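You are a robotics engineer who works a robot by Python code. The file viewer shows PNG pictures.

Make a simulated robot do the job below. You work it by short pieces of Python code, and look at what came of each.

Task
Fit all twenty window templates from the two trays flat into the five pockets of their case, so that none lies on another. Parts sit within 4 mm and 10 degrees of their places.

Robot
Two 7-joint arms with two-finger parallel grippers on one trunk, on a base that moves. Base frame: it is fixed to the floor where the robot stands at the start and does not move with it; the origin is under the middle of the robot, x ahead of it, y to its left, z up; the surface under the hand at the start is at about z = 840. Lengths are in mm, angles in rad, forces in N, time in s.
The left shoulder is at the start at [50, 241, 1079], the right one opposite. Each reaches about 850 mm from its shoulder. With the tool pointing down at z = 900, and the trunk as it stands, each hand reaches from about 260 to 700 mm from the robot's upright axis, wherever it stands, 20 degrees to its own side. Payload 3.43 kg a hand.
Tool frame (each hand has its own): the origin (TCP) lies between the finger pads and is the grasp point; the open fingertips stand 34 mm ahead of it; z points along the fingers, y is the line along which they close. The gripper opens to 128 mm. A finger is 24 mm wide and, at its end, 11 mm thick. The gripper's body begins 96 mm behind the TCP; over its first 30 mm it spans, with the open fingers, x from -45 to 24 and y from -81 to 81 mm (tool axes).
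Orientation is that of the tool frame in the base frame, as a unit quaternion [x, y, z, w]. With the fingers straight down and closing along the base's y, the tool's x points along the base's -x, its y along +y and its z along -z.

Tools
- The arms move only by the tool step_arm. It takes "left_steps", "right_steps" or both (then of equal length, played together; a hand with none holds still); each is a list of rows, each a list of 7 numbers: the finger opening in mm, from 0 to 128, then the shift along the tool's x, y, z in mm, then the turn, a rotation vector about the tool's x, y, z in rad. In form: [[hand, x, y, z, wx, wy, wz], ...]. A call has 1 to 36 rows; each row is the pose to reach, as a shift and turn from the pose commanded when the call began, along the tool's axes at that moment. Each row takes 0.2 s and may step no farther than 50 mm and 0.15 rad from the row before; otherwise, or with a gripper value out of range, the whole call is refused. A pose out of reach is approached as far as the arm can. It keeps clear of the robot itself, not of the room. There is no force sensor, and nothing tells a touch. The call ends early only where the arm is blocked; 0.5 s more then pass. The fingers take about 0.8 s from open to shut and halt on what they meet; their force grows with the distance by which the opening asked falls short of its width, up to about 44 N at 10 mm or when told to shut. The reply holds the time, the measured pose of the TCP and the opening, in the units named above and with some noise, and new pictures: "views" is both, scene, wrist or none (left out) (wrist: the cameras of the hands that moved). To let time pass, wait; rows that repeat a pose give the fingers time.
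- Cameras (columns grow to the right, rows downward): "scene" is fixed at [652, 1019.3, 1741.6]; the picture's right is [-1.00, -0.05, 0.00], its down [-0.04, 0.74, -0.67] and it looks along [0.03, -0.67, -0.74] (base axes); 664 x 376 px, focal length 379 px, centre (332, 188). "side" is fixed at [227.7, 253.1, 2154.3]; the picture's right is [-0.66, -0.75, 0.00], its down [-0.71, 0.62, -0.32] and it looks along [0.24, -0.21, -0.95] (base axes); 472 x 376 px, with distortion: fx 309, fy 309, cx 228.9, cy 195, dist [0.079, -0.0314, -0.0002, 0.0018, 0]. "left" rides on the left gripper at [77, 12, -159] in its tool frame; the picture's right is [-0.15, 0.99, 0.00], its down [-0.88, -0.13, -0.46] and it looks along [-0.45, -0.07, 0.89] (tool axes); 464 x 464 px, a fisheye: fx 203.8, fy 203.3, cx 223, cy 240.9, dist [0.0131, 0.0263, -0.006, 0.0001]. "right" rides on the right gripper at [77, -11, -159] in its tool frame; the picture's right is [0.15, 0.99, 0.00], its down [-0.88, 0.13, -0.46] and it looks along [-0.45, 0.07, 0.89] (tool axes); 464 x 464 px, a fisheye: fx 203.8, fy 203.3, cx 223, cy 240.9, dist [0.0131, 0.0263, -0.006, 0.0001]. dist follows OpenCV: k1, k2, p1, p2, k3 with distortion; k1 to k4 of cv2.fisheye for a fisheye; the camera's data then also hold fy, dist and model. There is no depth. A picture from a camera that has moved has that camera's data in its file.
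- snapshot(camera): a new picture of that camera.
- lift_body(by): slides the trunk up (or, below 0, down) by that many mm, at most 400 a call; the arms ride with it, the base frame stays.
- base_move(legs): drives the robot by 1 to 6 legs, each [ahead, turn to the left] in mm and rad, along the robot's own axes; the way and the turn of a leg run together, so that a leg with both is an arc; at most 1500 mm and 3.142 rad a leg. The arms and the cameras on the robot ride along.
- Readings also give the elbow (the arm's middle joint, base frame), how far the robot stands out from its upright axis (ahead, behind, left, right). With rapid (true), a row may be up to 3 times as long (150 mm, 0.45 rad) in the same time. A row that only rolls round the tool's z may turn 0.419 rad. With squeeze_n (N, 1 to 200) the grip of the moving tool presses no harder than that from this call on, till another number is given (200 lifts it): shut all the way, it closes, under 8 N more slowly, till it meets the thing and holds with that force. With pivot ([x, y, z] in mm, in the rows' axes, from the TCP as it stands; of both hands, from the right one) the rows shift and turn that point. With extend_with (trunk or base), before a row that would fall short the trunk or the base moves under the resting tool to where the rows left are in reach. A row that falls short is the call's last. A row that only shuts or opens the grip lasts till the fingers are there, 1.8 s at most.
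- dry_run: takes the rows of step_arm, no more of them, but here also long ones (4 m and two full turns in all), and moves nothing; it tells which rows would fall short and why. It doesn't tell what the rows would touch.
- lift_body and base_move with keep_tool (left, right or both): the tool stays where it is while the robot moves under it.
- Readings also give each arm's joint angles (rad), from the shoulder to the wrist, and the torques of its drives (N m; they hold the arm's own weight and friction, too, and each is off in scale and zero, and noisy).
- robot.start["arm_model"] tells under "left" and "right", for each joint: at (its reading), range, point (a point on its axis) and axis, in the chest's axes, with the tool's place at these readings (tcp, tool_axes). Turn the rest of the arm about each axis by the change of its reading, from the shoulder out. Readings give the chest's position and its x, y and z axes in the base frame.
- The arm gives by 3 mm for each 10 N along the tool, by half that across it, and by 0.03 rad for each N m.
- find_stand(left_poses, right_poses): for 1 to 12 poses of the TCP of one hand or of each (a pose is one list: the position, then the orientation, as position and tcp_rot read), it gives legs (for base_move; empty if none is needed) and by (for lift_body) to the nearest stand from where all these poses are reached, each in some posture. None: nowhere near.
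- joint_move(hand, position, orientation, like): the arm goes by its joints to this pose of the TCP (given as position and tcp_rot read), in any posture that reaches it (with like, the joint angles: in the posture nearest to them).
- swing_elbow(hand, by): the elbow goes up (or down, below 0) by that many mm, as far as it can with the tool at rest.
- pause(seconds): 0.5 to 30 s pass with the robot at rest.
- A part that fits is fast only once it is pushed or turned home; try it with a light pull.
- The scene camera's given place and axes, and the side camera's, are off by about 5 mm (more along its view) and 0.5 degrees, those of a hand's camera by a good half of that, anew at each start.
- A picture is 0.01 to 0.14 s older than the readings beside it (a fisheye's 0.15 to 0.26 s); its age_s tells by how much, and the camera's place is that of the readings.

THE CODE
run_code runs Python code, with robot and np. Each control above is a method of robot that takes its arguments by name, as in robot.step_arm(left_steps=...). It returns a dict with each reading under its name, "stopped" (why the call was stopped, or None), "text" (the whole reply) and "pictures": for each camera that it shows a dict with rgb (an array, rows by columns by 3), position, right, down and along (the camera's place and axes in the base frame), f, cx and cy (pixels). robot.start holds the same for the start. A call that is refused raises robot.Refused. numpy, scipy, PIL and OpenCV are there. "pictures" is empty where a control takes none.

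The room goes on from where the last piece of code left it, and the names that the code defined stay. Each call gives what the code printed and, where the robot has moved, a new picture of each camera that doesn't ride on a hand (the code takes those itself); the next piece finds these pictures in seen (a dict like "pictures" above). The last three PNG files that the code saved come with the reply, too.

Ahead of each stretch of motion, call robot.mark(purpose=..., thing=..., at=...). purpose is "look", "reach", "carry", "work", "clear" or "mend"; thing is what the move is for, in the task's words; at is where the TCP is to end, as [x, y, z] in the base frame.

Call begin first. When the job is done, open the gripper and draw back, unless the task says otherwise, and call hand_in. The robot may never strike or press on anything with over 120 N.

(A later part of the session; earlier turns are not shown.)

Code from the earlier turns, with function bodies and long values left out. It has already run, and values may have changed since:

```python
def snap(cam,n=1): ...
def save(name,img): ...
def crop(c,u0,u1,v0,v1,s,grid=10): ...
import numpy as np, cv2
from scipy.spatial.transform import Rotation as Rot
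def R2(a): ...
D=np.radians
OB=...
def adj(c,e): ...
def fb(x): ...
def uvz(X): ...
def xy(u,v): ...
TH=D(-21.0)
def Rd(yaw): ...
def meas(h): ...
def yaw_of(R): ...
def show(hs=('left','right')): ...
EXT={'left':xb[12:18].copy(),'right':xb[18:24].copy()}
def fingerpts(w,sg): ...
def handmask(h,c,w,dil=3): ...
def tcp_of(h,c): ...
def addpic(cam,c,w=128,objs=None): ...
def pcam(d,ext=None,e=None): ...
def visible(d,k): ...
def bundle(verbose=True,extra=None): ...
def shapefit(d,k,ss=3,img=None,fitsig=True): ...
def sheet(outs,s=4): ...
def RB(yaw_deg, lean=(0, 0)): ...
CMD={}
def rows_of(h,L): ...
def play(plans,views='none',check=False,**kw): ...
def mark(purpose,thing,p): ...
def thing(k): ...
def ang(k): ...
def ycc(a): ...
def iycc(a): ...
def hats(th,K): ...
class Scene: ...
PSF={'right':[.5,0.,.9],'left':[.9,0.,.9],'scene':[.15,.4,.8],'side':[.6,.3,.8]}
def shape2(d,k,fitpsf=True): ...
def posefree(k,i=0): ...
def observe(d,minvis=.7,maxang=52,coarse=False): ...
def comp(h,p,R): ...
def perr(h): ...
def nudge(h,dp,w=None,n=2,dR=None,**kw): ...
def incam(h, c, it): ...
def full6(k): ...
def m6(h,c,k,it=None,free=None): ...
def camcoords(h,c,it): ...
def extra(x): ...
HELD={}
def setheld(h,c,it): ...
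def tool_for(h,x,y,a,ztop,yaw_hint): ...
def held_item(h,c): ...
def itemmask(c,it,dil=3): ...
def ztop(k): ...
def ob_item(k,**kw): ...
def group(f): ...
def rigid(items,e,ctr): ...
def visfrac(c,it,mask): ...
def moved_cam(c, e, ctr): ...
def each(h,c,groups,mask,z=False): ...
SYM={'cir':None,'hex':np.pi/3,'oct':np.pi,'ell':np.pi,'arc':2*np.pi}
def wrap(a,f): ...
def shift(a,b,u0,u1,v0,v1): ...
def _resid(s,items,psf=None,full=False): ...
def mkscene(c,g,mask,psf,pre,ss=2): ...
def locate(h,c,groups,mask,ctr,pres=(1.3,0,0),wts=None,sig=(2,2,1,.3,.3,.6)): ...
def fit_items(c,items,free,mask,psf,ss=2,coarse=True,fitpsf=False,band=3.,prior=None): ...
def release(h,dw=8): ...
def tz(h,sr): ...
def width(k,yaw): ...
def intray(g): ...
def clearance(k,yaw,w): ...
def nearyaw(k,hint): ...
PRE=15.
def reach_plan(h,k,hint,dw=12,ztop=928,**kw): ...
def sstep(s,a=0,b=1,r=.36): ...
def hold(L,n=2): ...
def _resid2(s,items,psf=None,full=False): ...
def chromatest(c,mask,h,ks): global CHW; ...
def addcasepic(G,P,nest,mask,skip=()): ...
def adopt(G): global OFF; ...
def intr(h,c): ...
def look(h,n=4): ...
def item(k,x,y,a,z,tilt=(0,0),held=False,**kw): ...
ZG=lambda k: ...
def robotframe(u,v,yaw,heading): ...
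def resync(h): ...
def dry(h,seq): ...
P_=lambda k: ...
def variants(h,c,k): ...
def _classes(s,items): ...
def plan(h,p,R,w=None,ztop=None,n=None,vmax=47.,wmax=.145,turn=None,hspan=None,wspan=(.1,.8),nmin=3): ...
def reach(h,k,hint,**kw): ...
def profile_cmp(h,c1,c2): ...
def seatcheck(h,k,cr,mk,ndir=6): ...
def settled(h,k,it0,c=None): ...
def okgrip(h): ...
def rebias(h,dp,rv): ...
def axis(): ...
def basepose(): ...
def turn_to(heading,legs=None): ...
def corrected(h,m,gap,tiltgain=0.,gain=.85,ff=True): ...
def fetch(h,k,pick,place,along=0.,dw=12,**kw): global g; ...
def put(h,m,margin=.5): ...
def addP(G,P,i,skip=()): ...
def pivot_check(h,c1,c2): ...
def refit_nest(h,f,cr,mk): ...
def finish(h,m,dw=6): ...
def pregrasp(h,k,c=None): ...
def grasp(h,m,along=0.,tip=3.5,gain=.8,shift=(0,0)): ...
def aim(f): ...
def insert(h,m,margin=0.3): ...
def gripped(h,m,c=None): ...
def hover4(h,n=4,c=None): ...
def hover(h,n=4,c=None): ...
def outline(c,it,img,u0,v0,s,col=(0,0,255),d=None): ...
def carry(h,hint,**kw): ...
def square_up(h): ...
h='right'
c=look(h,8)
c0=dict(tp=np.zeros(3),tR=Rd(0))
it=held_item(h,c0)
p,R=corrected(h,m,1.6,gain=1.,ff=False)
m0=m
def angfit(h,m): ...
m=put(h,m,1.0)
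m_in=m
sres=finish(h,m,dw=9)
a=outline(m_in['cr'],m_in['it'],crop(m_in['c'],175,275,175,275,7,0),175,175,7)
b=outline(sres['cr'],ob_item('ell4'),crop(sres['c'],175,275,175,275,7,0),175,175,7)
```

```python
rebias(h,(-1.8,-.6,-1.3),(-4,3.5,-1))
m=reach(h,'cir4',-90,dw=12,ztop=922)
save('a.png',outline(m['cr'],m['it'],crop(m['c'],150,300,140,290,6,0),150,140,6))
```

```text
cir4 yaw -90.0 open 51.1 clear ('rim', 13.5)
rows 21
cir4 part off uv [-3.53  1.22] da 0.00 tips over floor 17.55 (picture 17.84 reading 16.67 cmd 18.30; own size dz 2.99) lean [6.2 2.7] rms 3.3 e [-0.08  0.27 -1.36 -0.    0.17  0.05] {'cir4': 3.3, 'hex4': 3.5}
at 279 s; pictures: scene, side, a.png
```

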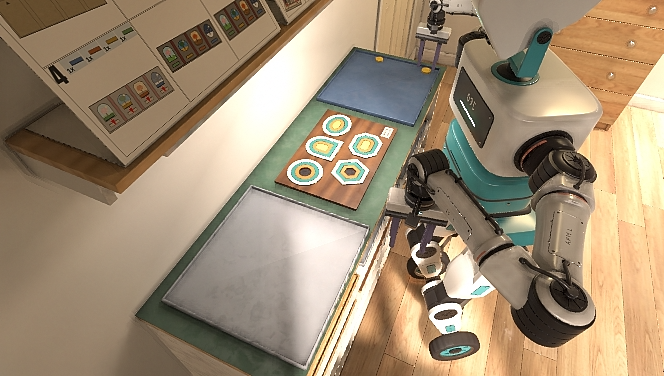

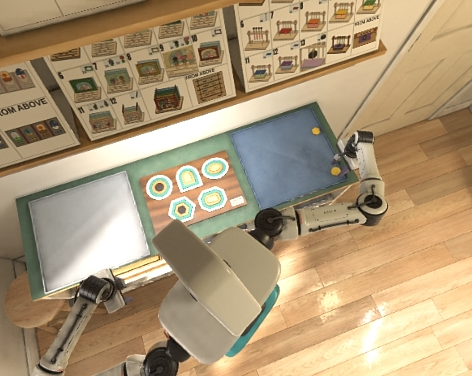

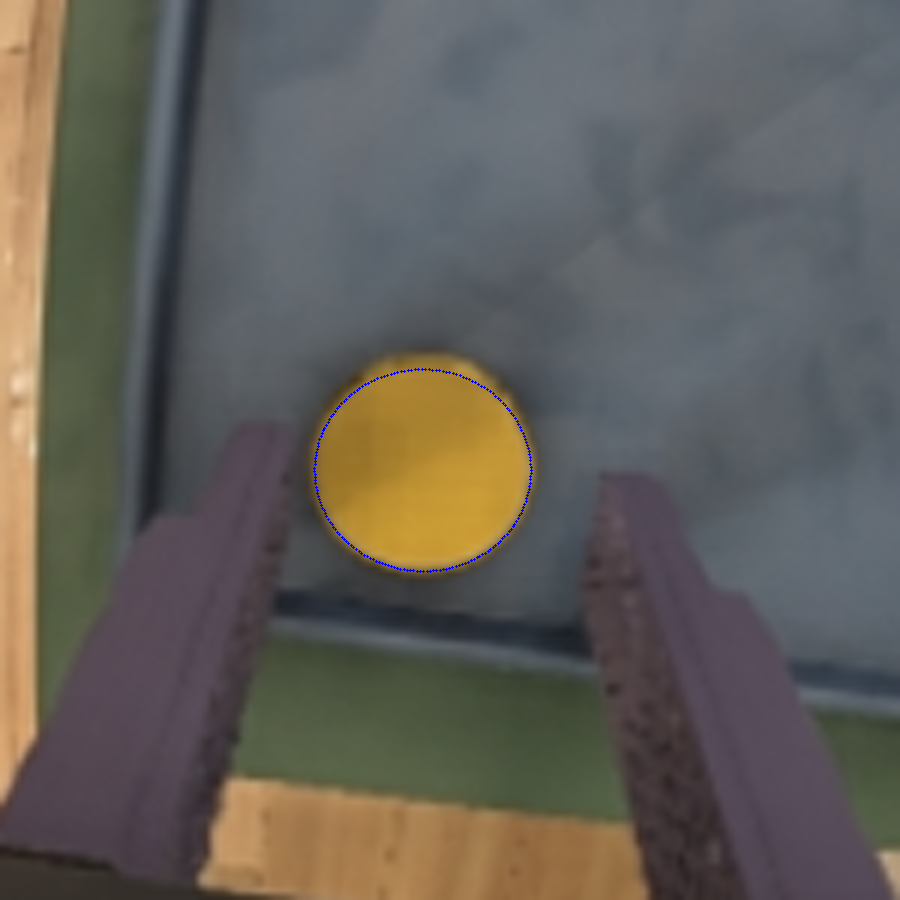

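```python
g=grasp(h,m,gain=.92)
if okgrip(h):
    m=carry(h,0); pivot_check(h,g['c'],m['c']); angfit(h,m); show([h])
    a=outline(adj(g['c'],EXT[h]),held_item(h,g['c']),crop(g['c'],175,275,175,275,7,0),175,175,7)
    save('a.png',np.concatenate([a,outline(m['cr'],m['it'],crop(m['c'],175,275,175,275,7,0),175,175,7)],1))
    save('b.png',crop(m['c'],0,464,10,330,3,0))
else: print('CHECK'); save('b.png',crop(g['c'],120,350,110,320,4,0))
```

```text
cir4 held: opening 37.0 expected 39.1 in tool [-0.64  0.3  29.33] stands out 3.13 (own 3.06 tray 1.83 reading 3.22 cmd 3.25) rms 2.6 1 size [-0.5] angle in hand -69.47
yaw 0.0 rows 26
cir4 off uv [-2.49 -0.39] da 0.00 gap 4.76 tilt [-6.5 -3. ] | fit moved in hand [ 0.14 -0.1 ] d0 39.26 rms 4.7
   target moved [-0.18 -0.08] 0.00 cam e [0.14 0.59 1.03 0.06 0.28 0.3 ] {'cir0': 4.6, 'ell0': 4.0, 'hex0': 4.4, 'oct0': 4.1, 'arc0': 5.5} tool-cmd [-2.62 -0.45  0.76] [-1.  -1.2  2.2]
   edge shift in hand, near and far end: [ 0.1 -0.3]
   free fit in hand [-0.47  0.13 29.33] ang -69.47 d0 39.27
right uvz [666.71 439.41 897.7 ] yaw 0.38 lean [-2.  -0.4] w 37.0 q [ 1.41  0.5  -1.53  1.35 -1.7   1.5  -1.77]
t 286.5 base [221.0, 242.9, 0.161] chest [218.7, 243.6, 1200.9] [0.0, 0.0, 1.0]
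at 287 s; pictures: scene, side, a.png, b.png
```

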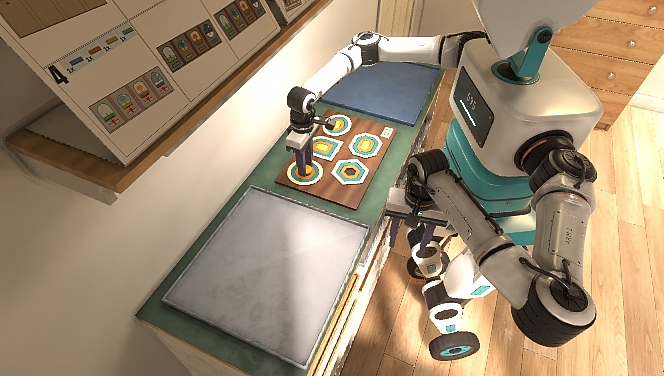

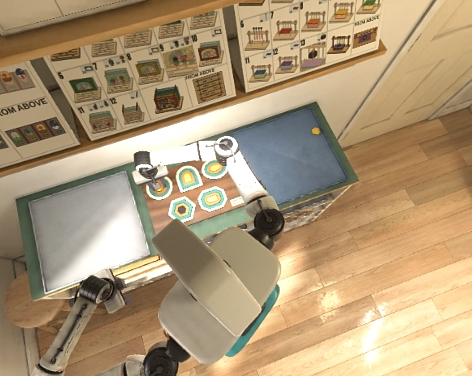

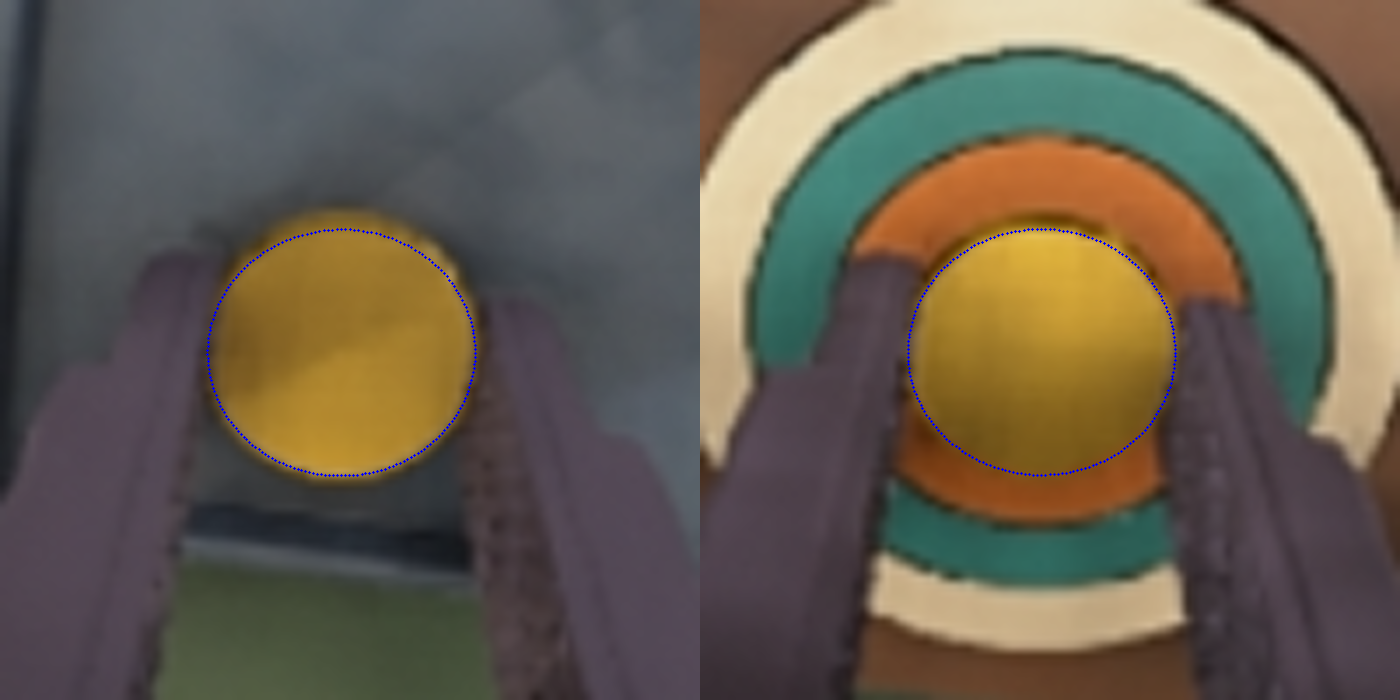

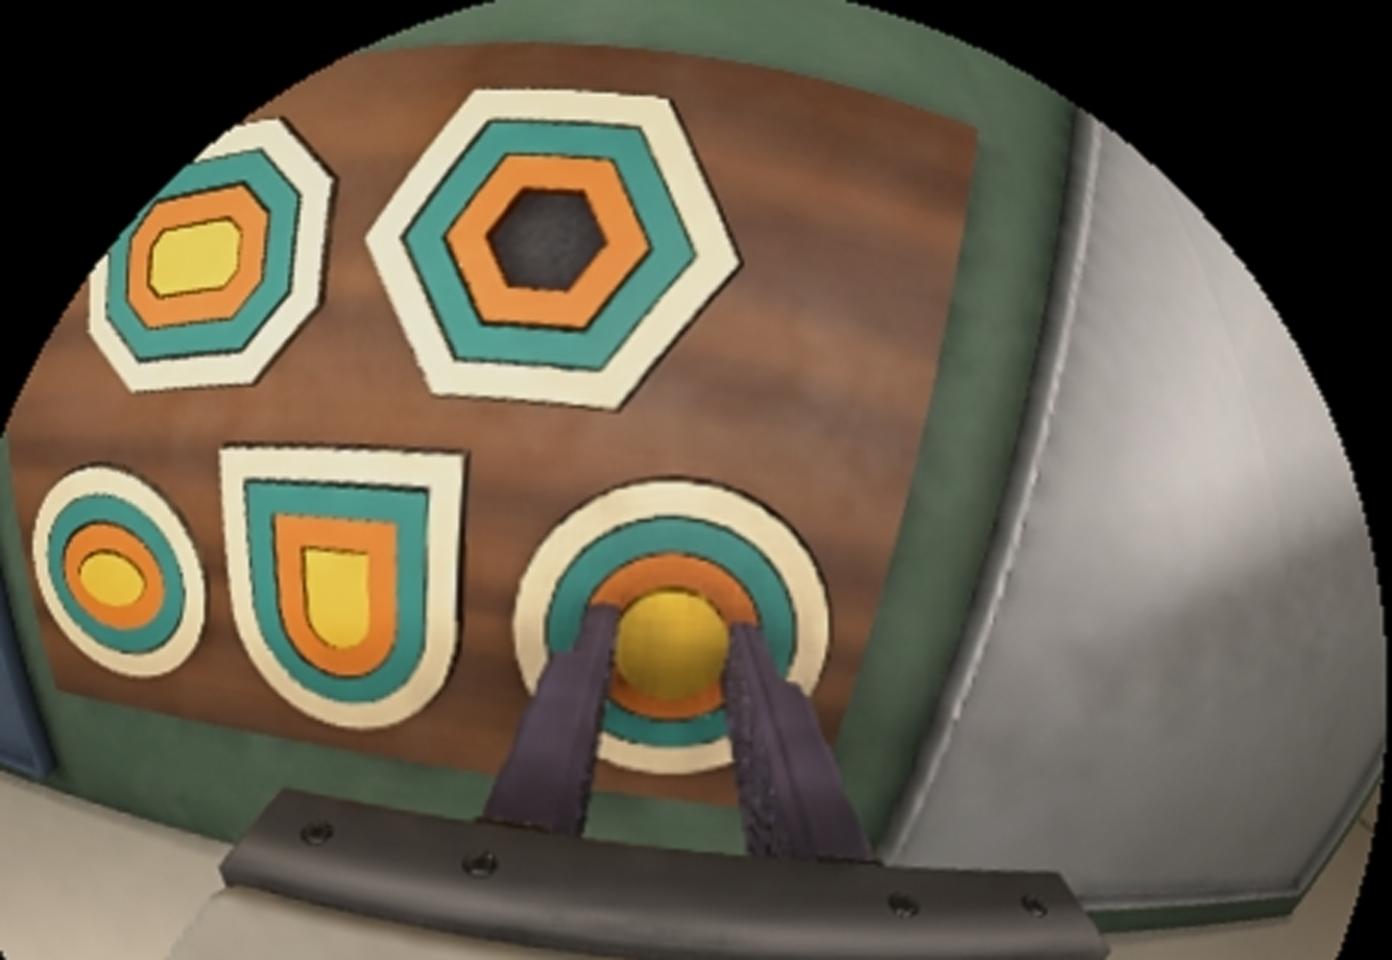

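```python
m=put(h,m,0.7); angfit(h,m)
save('a.png',outline(m['cr'],m['it'],crop(m['c'],175,275,175,275,8,0),175,175,8))
```

```text
cir4 off uv [-0.71  0.2 ] da 0.00 gap -2.23 tilt [-6.9 -2.7] | fit moved in hand [ 0.04 -0.21] d0 39.16 rms 4.6
   target moved [-0.19 -0.03] 0.00 cam e [ 0.86  1.57  1.51 -0.01  0.17  0.58] {'cir0': 4.5, 'ell0': 3.9, 'hex0': 4.5, 'oct0': 3.7, 'arc0': 5.5} tool-cmd [-3.13 -0.24  0.96] [-1.4 -0.9  1.4]
   tips over rim 0.90
   edge shift in hand, near and far end: [-0.05  0.1 ]
entered
   free fit in hand [-0.55 -0.03 29.33] ang -69.47 d0 39.13
at 288 s; pictures: scene, side, a.png
```

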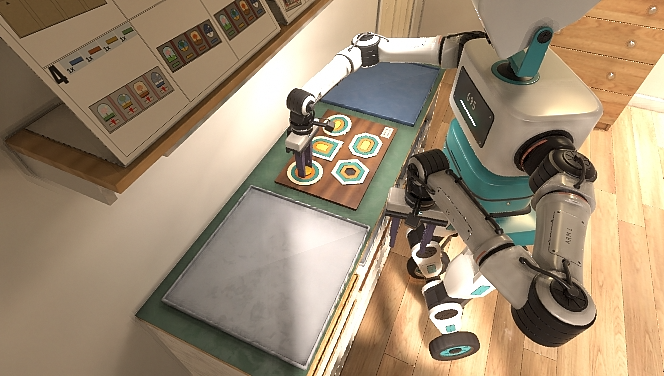

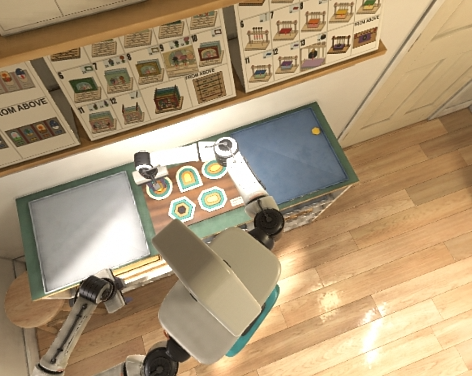

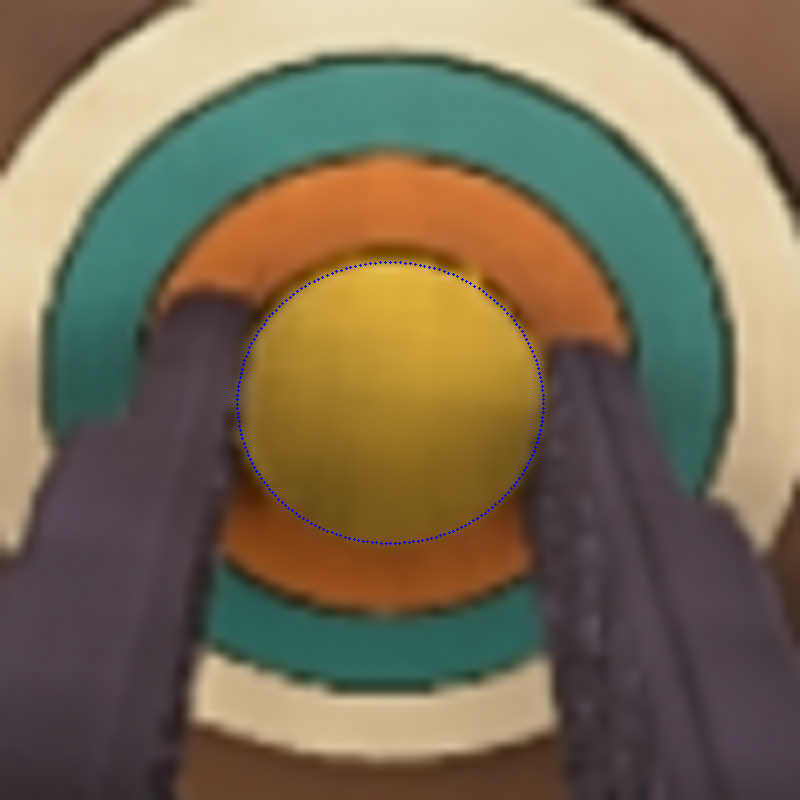

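```python
m_in=m
sres=finish(h,m,dw=8); print(sres['ok'])
a=outline(m_in['cr'],m_in['it'],crop(m_in['c'],175,275,175,275,7,0),175,175,7)
b=outline(sres['cr'],ob_item('cir4'),crop(sres['c'],175,275,175,275,7,0),175,175,7)
save('a.png',np.concatenate([a,b],1))
L=hold(reach_plan(h,'hex4',-72.4,dw=9,ztop=922,wspan=(.2,.8)),1); print(len(L), robot.dry_run(right_steps=rows_of(h,L+[(L[-1][0]-[0,0,15],L[-1][1],L[-1][2])]))['text'])
for dv in (0,-5,-10,-20): print(dv,dry(h,[(xy(600,0),922,-50),(xy(684,-330+dv),922,-72.4),(xy(684,-330+dv),883,-72.4)]))
```

```text
cir4 lies: off pocket uv [ 0.46 -1.62] da 0.00 | off its neighbour [ 0.22 -0.39] dz -0.53 rms 4.5 {'ell0': 3.8, 'hex0': 4.5, 'oct0': 3.9, 'arc0': 5.4, 'cir0': 4.5}
   nest [('cir1', [0.6, -1.3], 0.0), ('cir2', [0.7, -1.4], 0.0), ('cir3', [0.3, -1.2], 0.0), ('cir4', [0.5, -1.6], 0.0)] rms 4.3
True
hex4 yaw -72.4 open 41.5 clear ('rim', 4.9)
26 every row is in reach
0 every row is in reach
-5 right hand would fall short: row 3 (row 3: the arm is stretched; short by 18.0 mm and 0.0 rad; the last pose is in reach with the trunk moved by -50.0 mm; with extend_with the robot looks for a place from which the rows are in reach)
-10 right hand would fall short: row 2, 3 (row 2: the arm is stretched; short by 4.0 mm and 0.0 rad; no clear posture reaches the last pose from here; it does with the tool turned by [-0.192, -0.175, 0.0] rad about the base axes; with extend_with the robot looks for a place from which the rows are in reach)
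-20 right hand would fall short: row 2, 3 (row 2: the arm is stretched; short by 12.0 mm and 0.017 rad; no clear posture reaches the last pose from here; it does with the tool turned by [-0.384, -0.349, 0.0] rad about the base axes; with extend_with the robot looks for a place from which the rows are in reach)
at 289 s; pictures: scene, side, a.png
```

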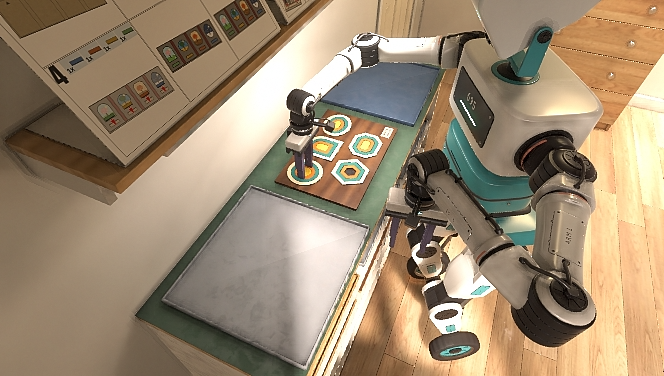

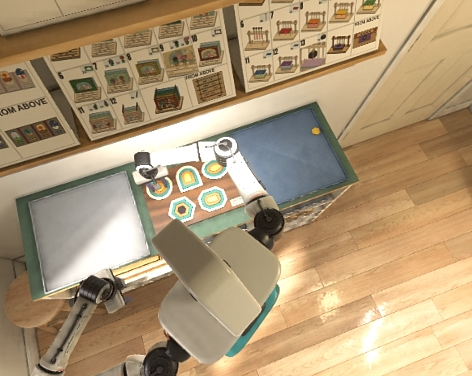

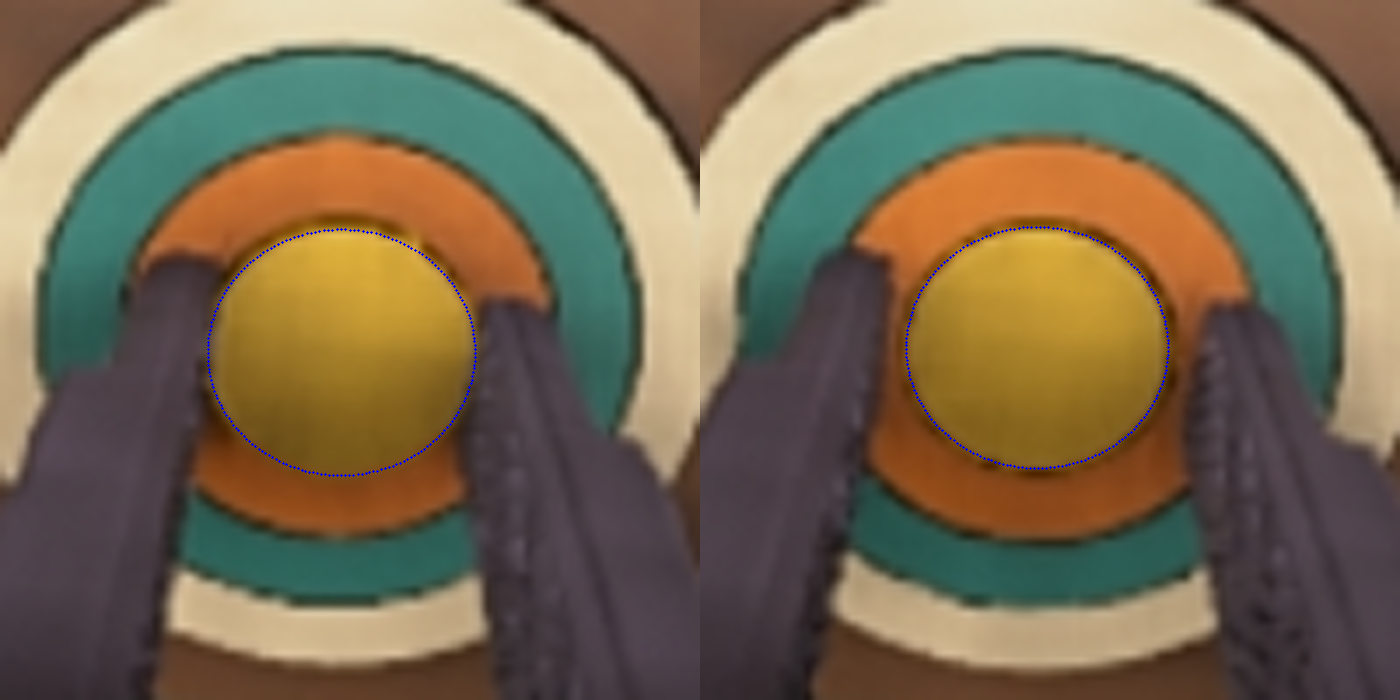

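```python
k='hex4'; yaw=nearyaw(k,-72.4); w=width(k,yaw)+11
p=np.r_[OB[k][:2]+xy(-3.5,-.7)+5*np.array([np.cos(OB[k][2]),np.sin(OB[k][2])]),ZG(k)+PRE]
L=hold(plan(h,p,RB(yaw),w,ztop=925,wspan=(.2,.8)),1); print(len(L),uvz(p))
mark('reach',thing(k),np.r_[p[:2],ZG(k)]); play({h:L},check=True); show([h])
m=pregrasp(h,k)
save('a.png',outline(m['cr'],m['it'],crop(m['c'],150,300,140,290,6,0),150,140,6))
```

```text
26 [ 679.06 -326.02  898.25]
right uvz [ 682.06 -324.96  897.6 ] yaw -72.00 lean [-1.7 -3.6] w 44.3 q [ 1.21  1.56 -1.7   0.44 -1.12  1.36 -2.52]
t 294.1 base [221.0, 242.9, 0.161] chest [216.9, 242.6, 1196.7] [0.0, 0.0, 1.0]
hex4 part off uv [ 1.27 -5.97] da 1.42 tips over floor 17.50 (picture 16.84 reading 17.22 cmd 18.30; own size dz 1.54) lean [-3.3  0. ] rms 2.8 e [-0.25 -0.64  0.09 -0.    0.    2.09] {'hex4': 2.9}
at 294 s; pictures: scene, side, a.png
```

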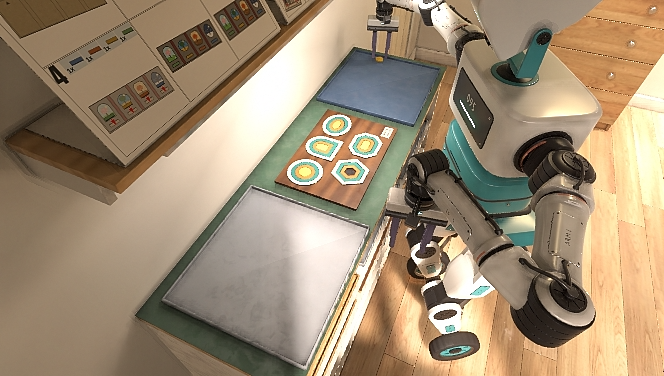

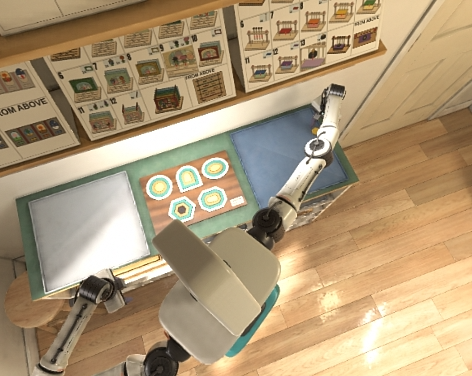

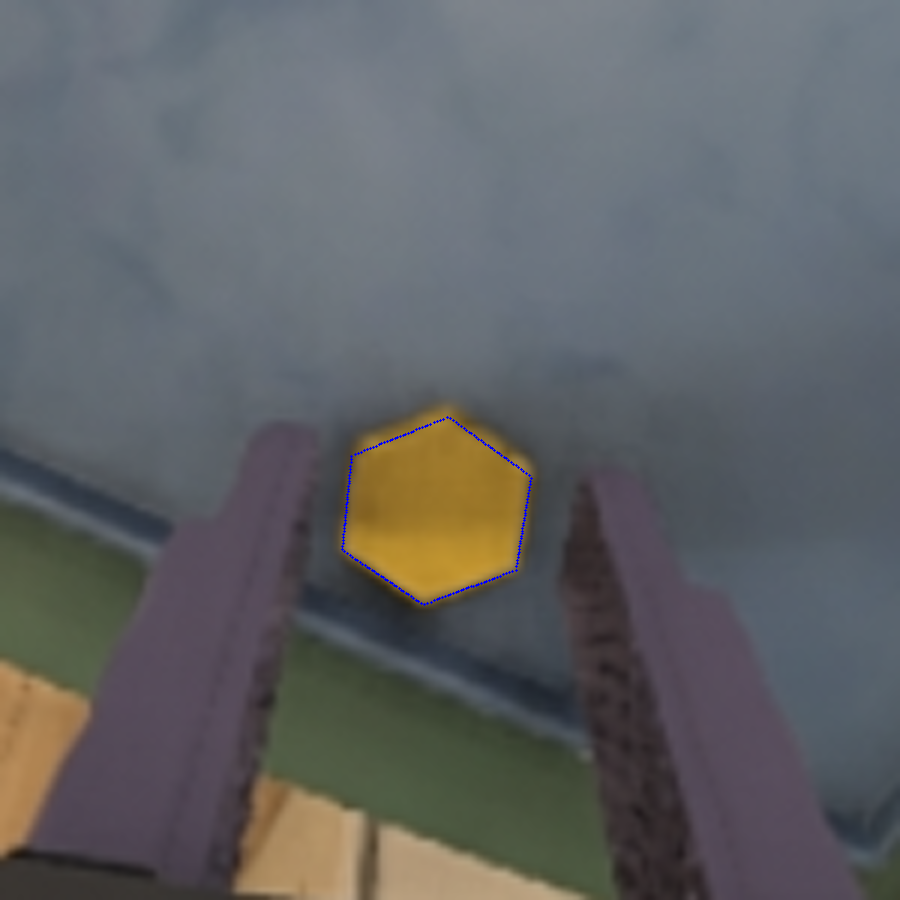

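```python
m['da']*=.7
it=m['it']; off=m['off']*1.+4.6*np.array([np.cos(it['a']),np.sin(it['a'])]); c=CMD[h]
p=c['p']+np.r_[off,3.5-m['tip']]; R=Rot.from_rotvec([0,0,m['da']])*c['R']
t=robot.dry_run(right_steps=rows_of(h,plan(h,p,R,n=4,hspan=(0,.6))))['text']; print(off@R2(TH),t)
assert t=='every row is in reach'
g=grasp(h,m,along=4.6,gain=1.)
if okgrip(h):
    m=carry(h,-30); pivot_check(h,g['c'],m['c']); angfit(h,m); show([h])
    a=outline(adj(g['c'],EXT[h]),held_item(h,g['c']),crop(g['c'],175,275,175,275,7,0),175,175,7)
    save('a.png',np.concatenate([a,outline(m['cr'],m['it'],crop(m['c'],175,275,175,275,7,0),175,175,7)],1))
    save('b.png',crop(m['c'],0,464,10,330,3,0))
else: print('CHECK'); save('b.png',crop(g['c'],120,350,110,320,4,0))
```

```text
[-0.17 -1.61] every row is in reach
hex4 held: opening 31.7 expected 33.0 in tool [-4.77 -0.07 29.62] stands out 3.42 (own 3.26 tray 3.96 reading 3.56 cmd 3.25) rms 2.2 0 size [-0.23] angle in hand 0.83
yaw -30.2 rows 25
hex4 off uv [-2.51  0.16] da -0.01 gap 4.55 tilt [ 6.  -5.3] | fit moved in hand [0.04 0.42] d0 39.31 rms 5.3
   target moved [-0.04  0.05] -0.19 cam e [ 0.24  0.88 -0.55  0.2   0.29  0.58] {'cir0': 4.3, 'hex0': 5.1, 'oct0': 4.3} tool-cmd [-2.55  0.05  0.56] [ 5.  -2.7 -3.5]
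   edge shift in hand, near and far end: [-0.05 -1.3 ]
   free fit in hand [-4.65  0.8  29.63] ang 2.00 d0 39.34
right uvz [528.18 379.49 897.6 ] yaw -30.18 lean [-3.3  8.3] w 31.7 q [ 1.28  0.71 -1.45  2.01 -1.8   1.6  -0.81]
t 301.8 base [221.0, 242.9, 0.161] chest [216.9, 242.6, 1196.9] [0.0, 0.0, 1.0]
at 302 s; pictures: scene, side, a.png, b.png
```

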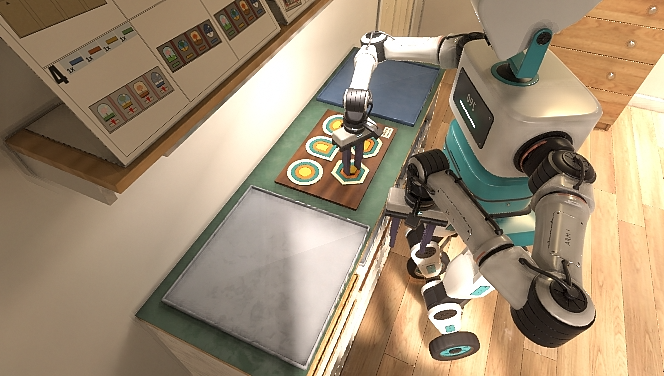

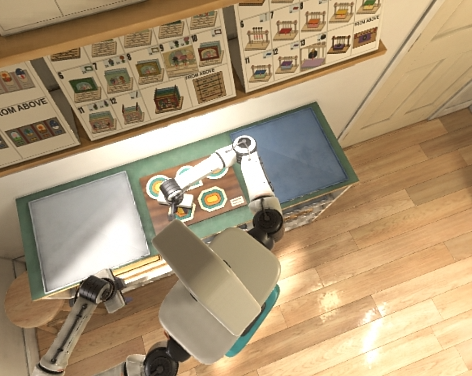

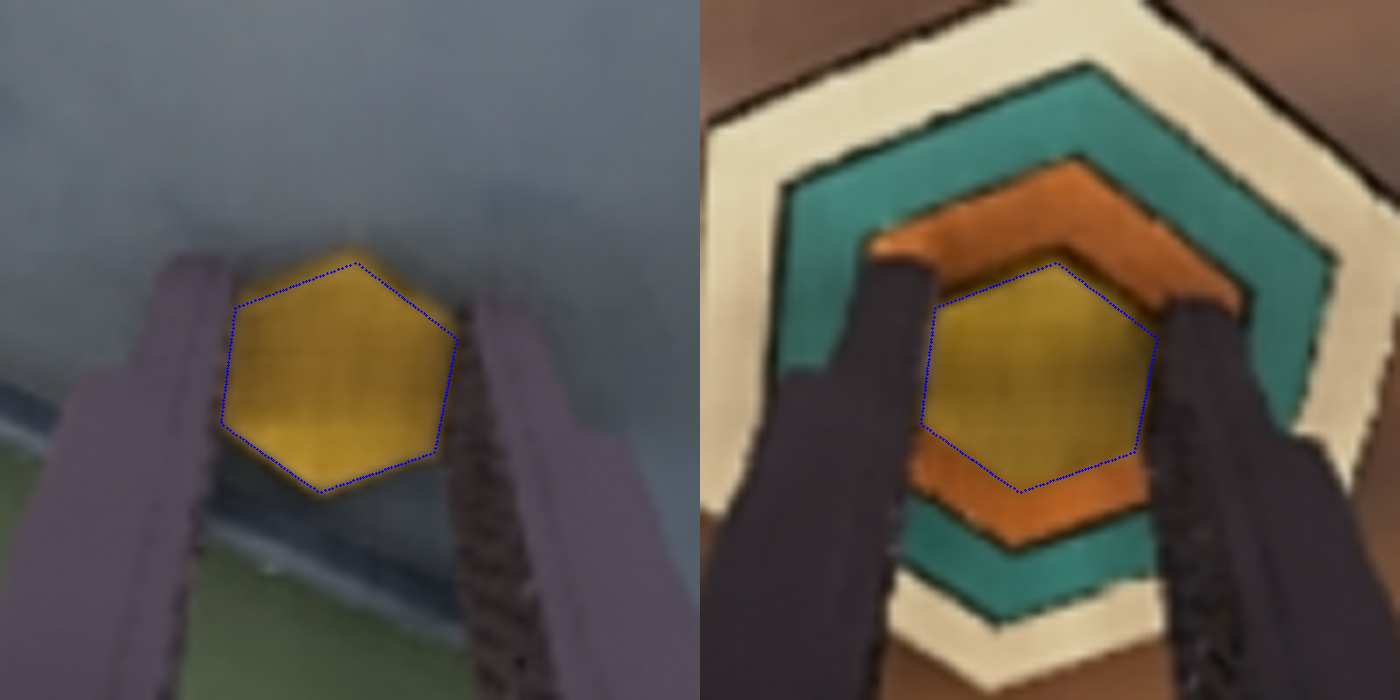

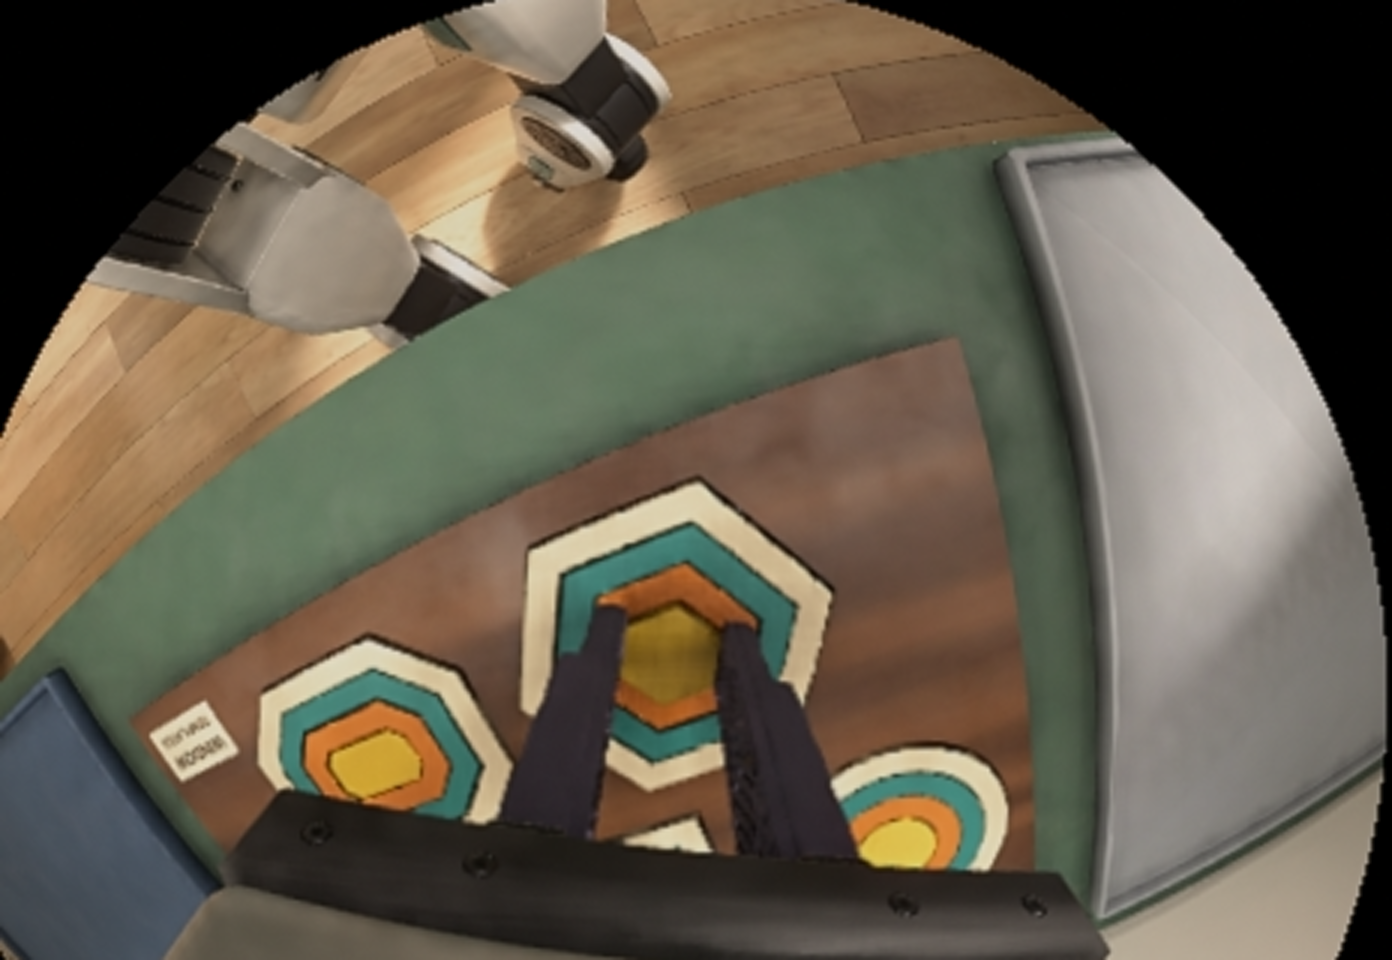

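```python
m['off']=m['off']*1.08
m=put(h,m,0.7); angfit(h,m)
save('a.png',outline(m['cr'],m['it'],crop(m['c'],175,275,175,275,8,0),175,175,8))
```

```text
hex4 off uv [0.53 0.01] da -0.15 gap -2.51 tilt [ 5.7 -4.1] | fit moved in hand [0.22 0.21] d0 39.53 rms 5.8
   target moved [-0.02  0.11] -0.04 cam e [0.58 0.24 0.32 0.18 0.24 0.77] {'cir0': 4.6, 'hex0': 5.5, 'oct0': 4.8} tool-cmd [-1.77 -0.03  0.77] [ 4.7 -1.6 -3.2]
   tips over rim 0.92
   edge shift in hand, near and far end: [0.2  0.95]
CHECK the entry
   free fit in hand [-4.58  0.55 29.62] ang 1.74 d0 39.46
at 303 s; pictures: scene, side, a.png
```

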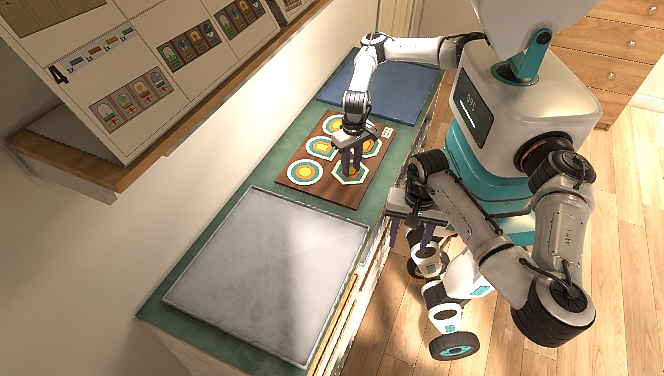

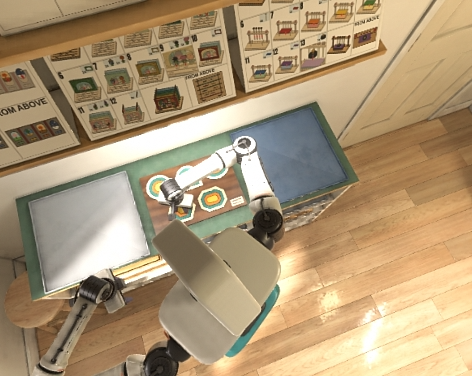

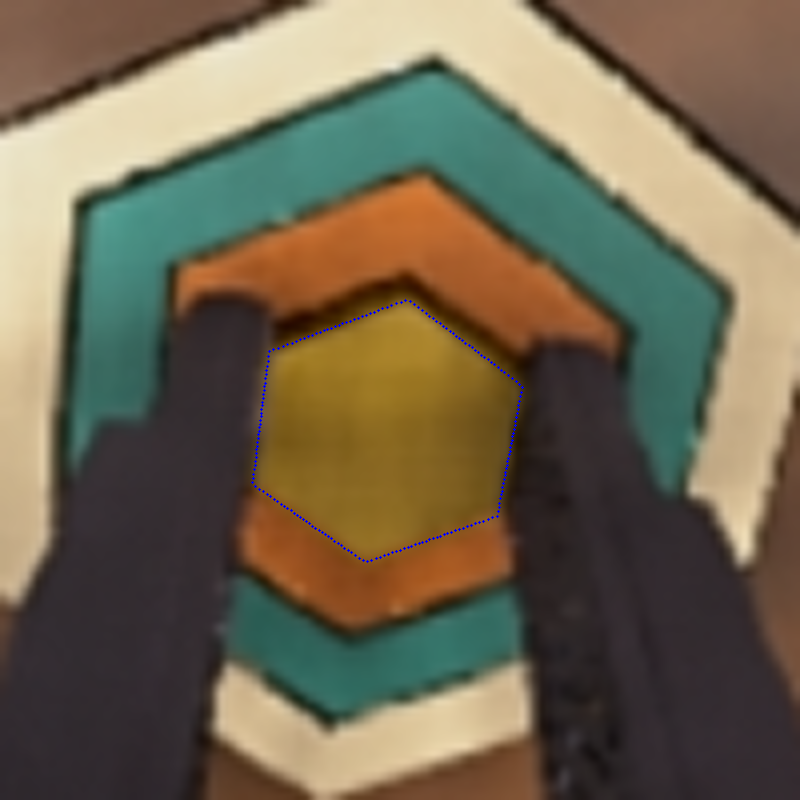

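```python
m_in=m
sres=finish(h,m,dw=8); print(sres['ok'])
a=outline(m_in['cr'],m_in['it'],crop(m_in['c'],175,275,175,275,7,0),175,175,7)
b=outline(sres['cr'],ob_item('hex4'),crop(sres['c'],175,275,175,275,7,0),175,175,7)
save('a.png',np.concatenate([a,b],1))
```

```text
hex4 lies: off pocket uv [0.28 0.23] da 0.67 | off its neighbour [0.18 0.11] dz 0.00 rms 5.1 {'cir0': 4.0, 'oct0': 4.1, 'hex0': 4.9}
   nest [('hex1', [0.5, -0.7], -0.1), ('hex2', [0.7, 0.0], 0.1), ('hex3', [0.1, 0.2], 0.1), ('hex4', [0.3, 0.2], 0.7)] rms 5.0
True
at 304 s; pictures: scene, side, a.png
```

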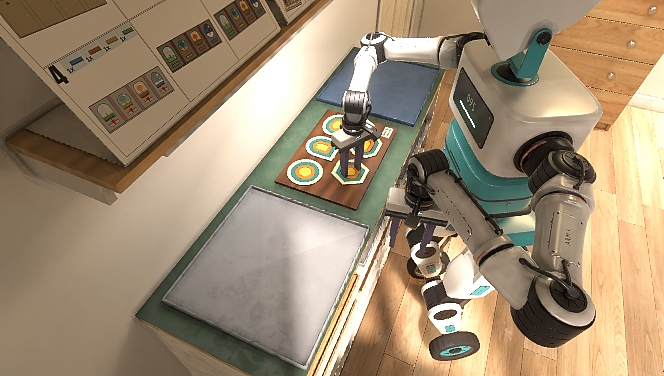

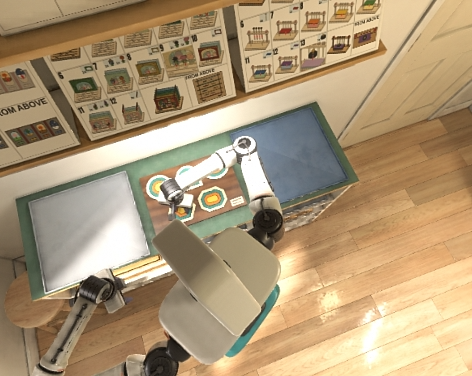

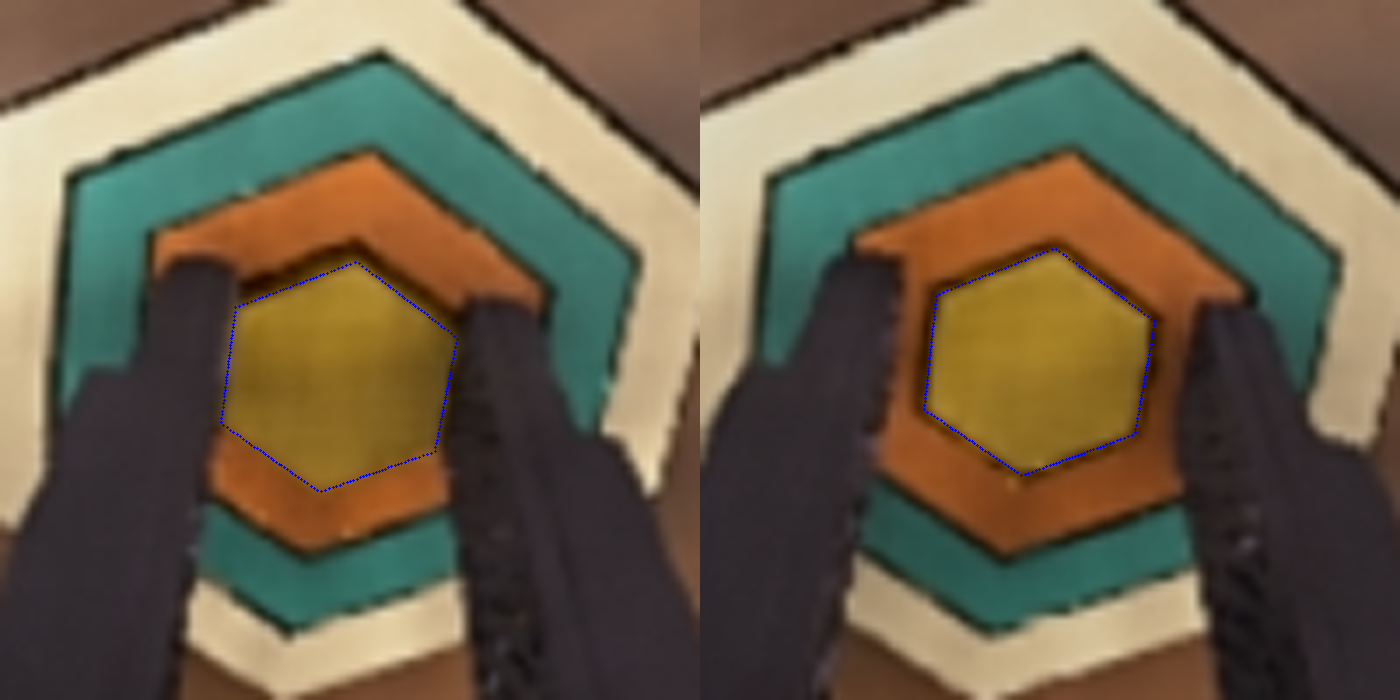

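```python
p=np.r_[xy(580,50),1000]
L=plan('right',p,RB(-5),80,hspan=(.2,1),nmin=9,wspan=(.3,.9)); print(len(L),[round(q[2]) for q,_,_ in L])
mark('clear',thing('hex4'),p); play({'right':hold(L,0) if False else L},check=True); show(['left','right'])
c=look('right',8); cf=c
save('a.png',crop(c,0,464,0,464,2,0))
save('b.png',crop(snap('scene',8),265,410,95,220,8,0))
save('c.png',crop(snap('side',8),135,255,140,240,9,0))
```

```text
15 [890, 892, 898, 907, 917, 928, 939, 950, 961, 972, 983, 992, 997, 1000, 1000]
left uvz [279.73 652.81 999.  ] yaw -79.30 lean [2.7 0.8] w 59.9 q [ 1.74  1.06 -1.59  2.36  1.72 -1.6  -0.62]
right uvz [ 579.94   50.16 1000.2 ] yaw -4.77 lean [-3.7 -2.5] w 79.9 q [ 1.37  1.85 -1.25  2.21 -1.45  1.64 -2.16]
t 307.8 base [221.0, 242.9, 0.161] chest [217.1, 243.1, 1195.6] [0.0, 0.0, 1.0]
at 308 s; pictures: scene, side, a.png, b.png, c.png
```

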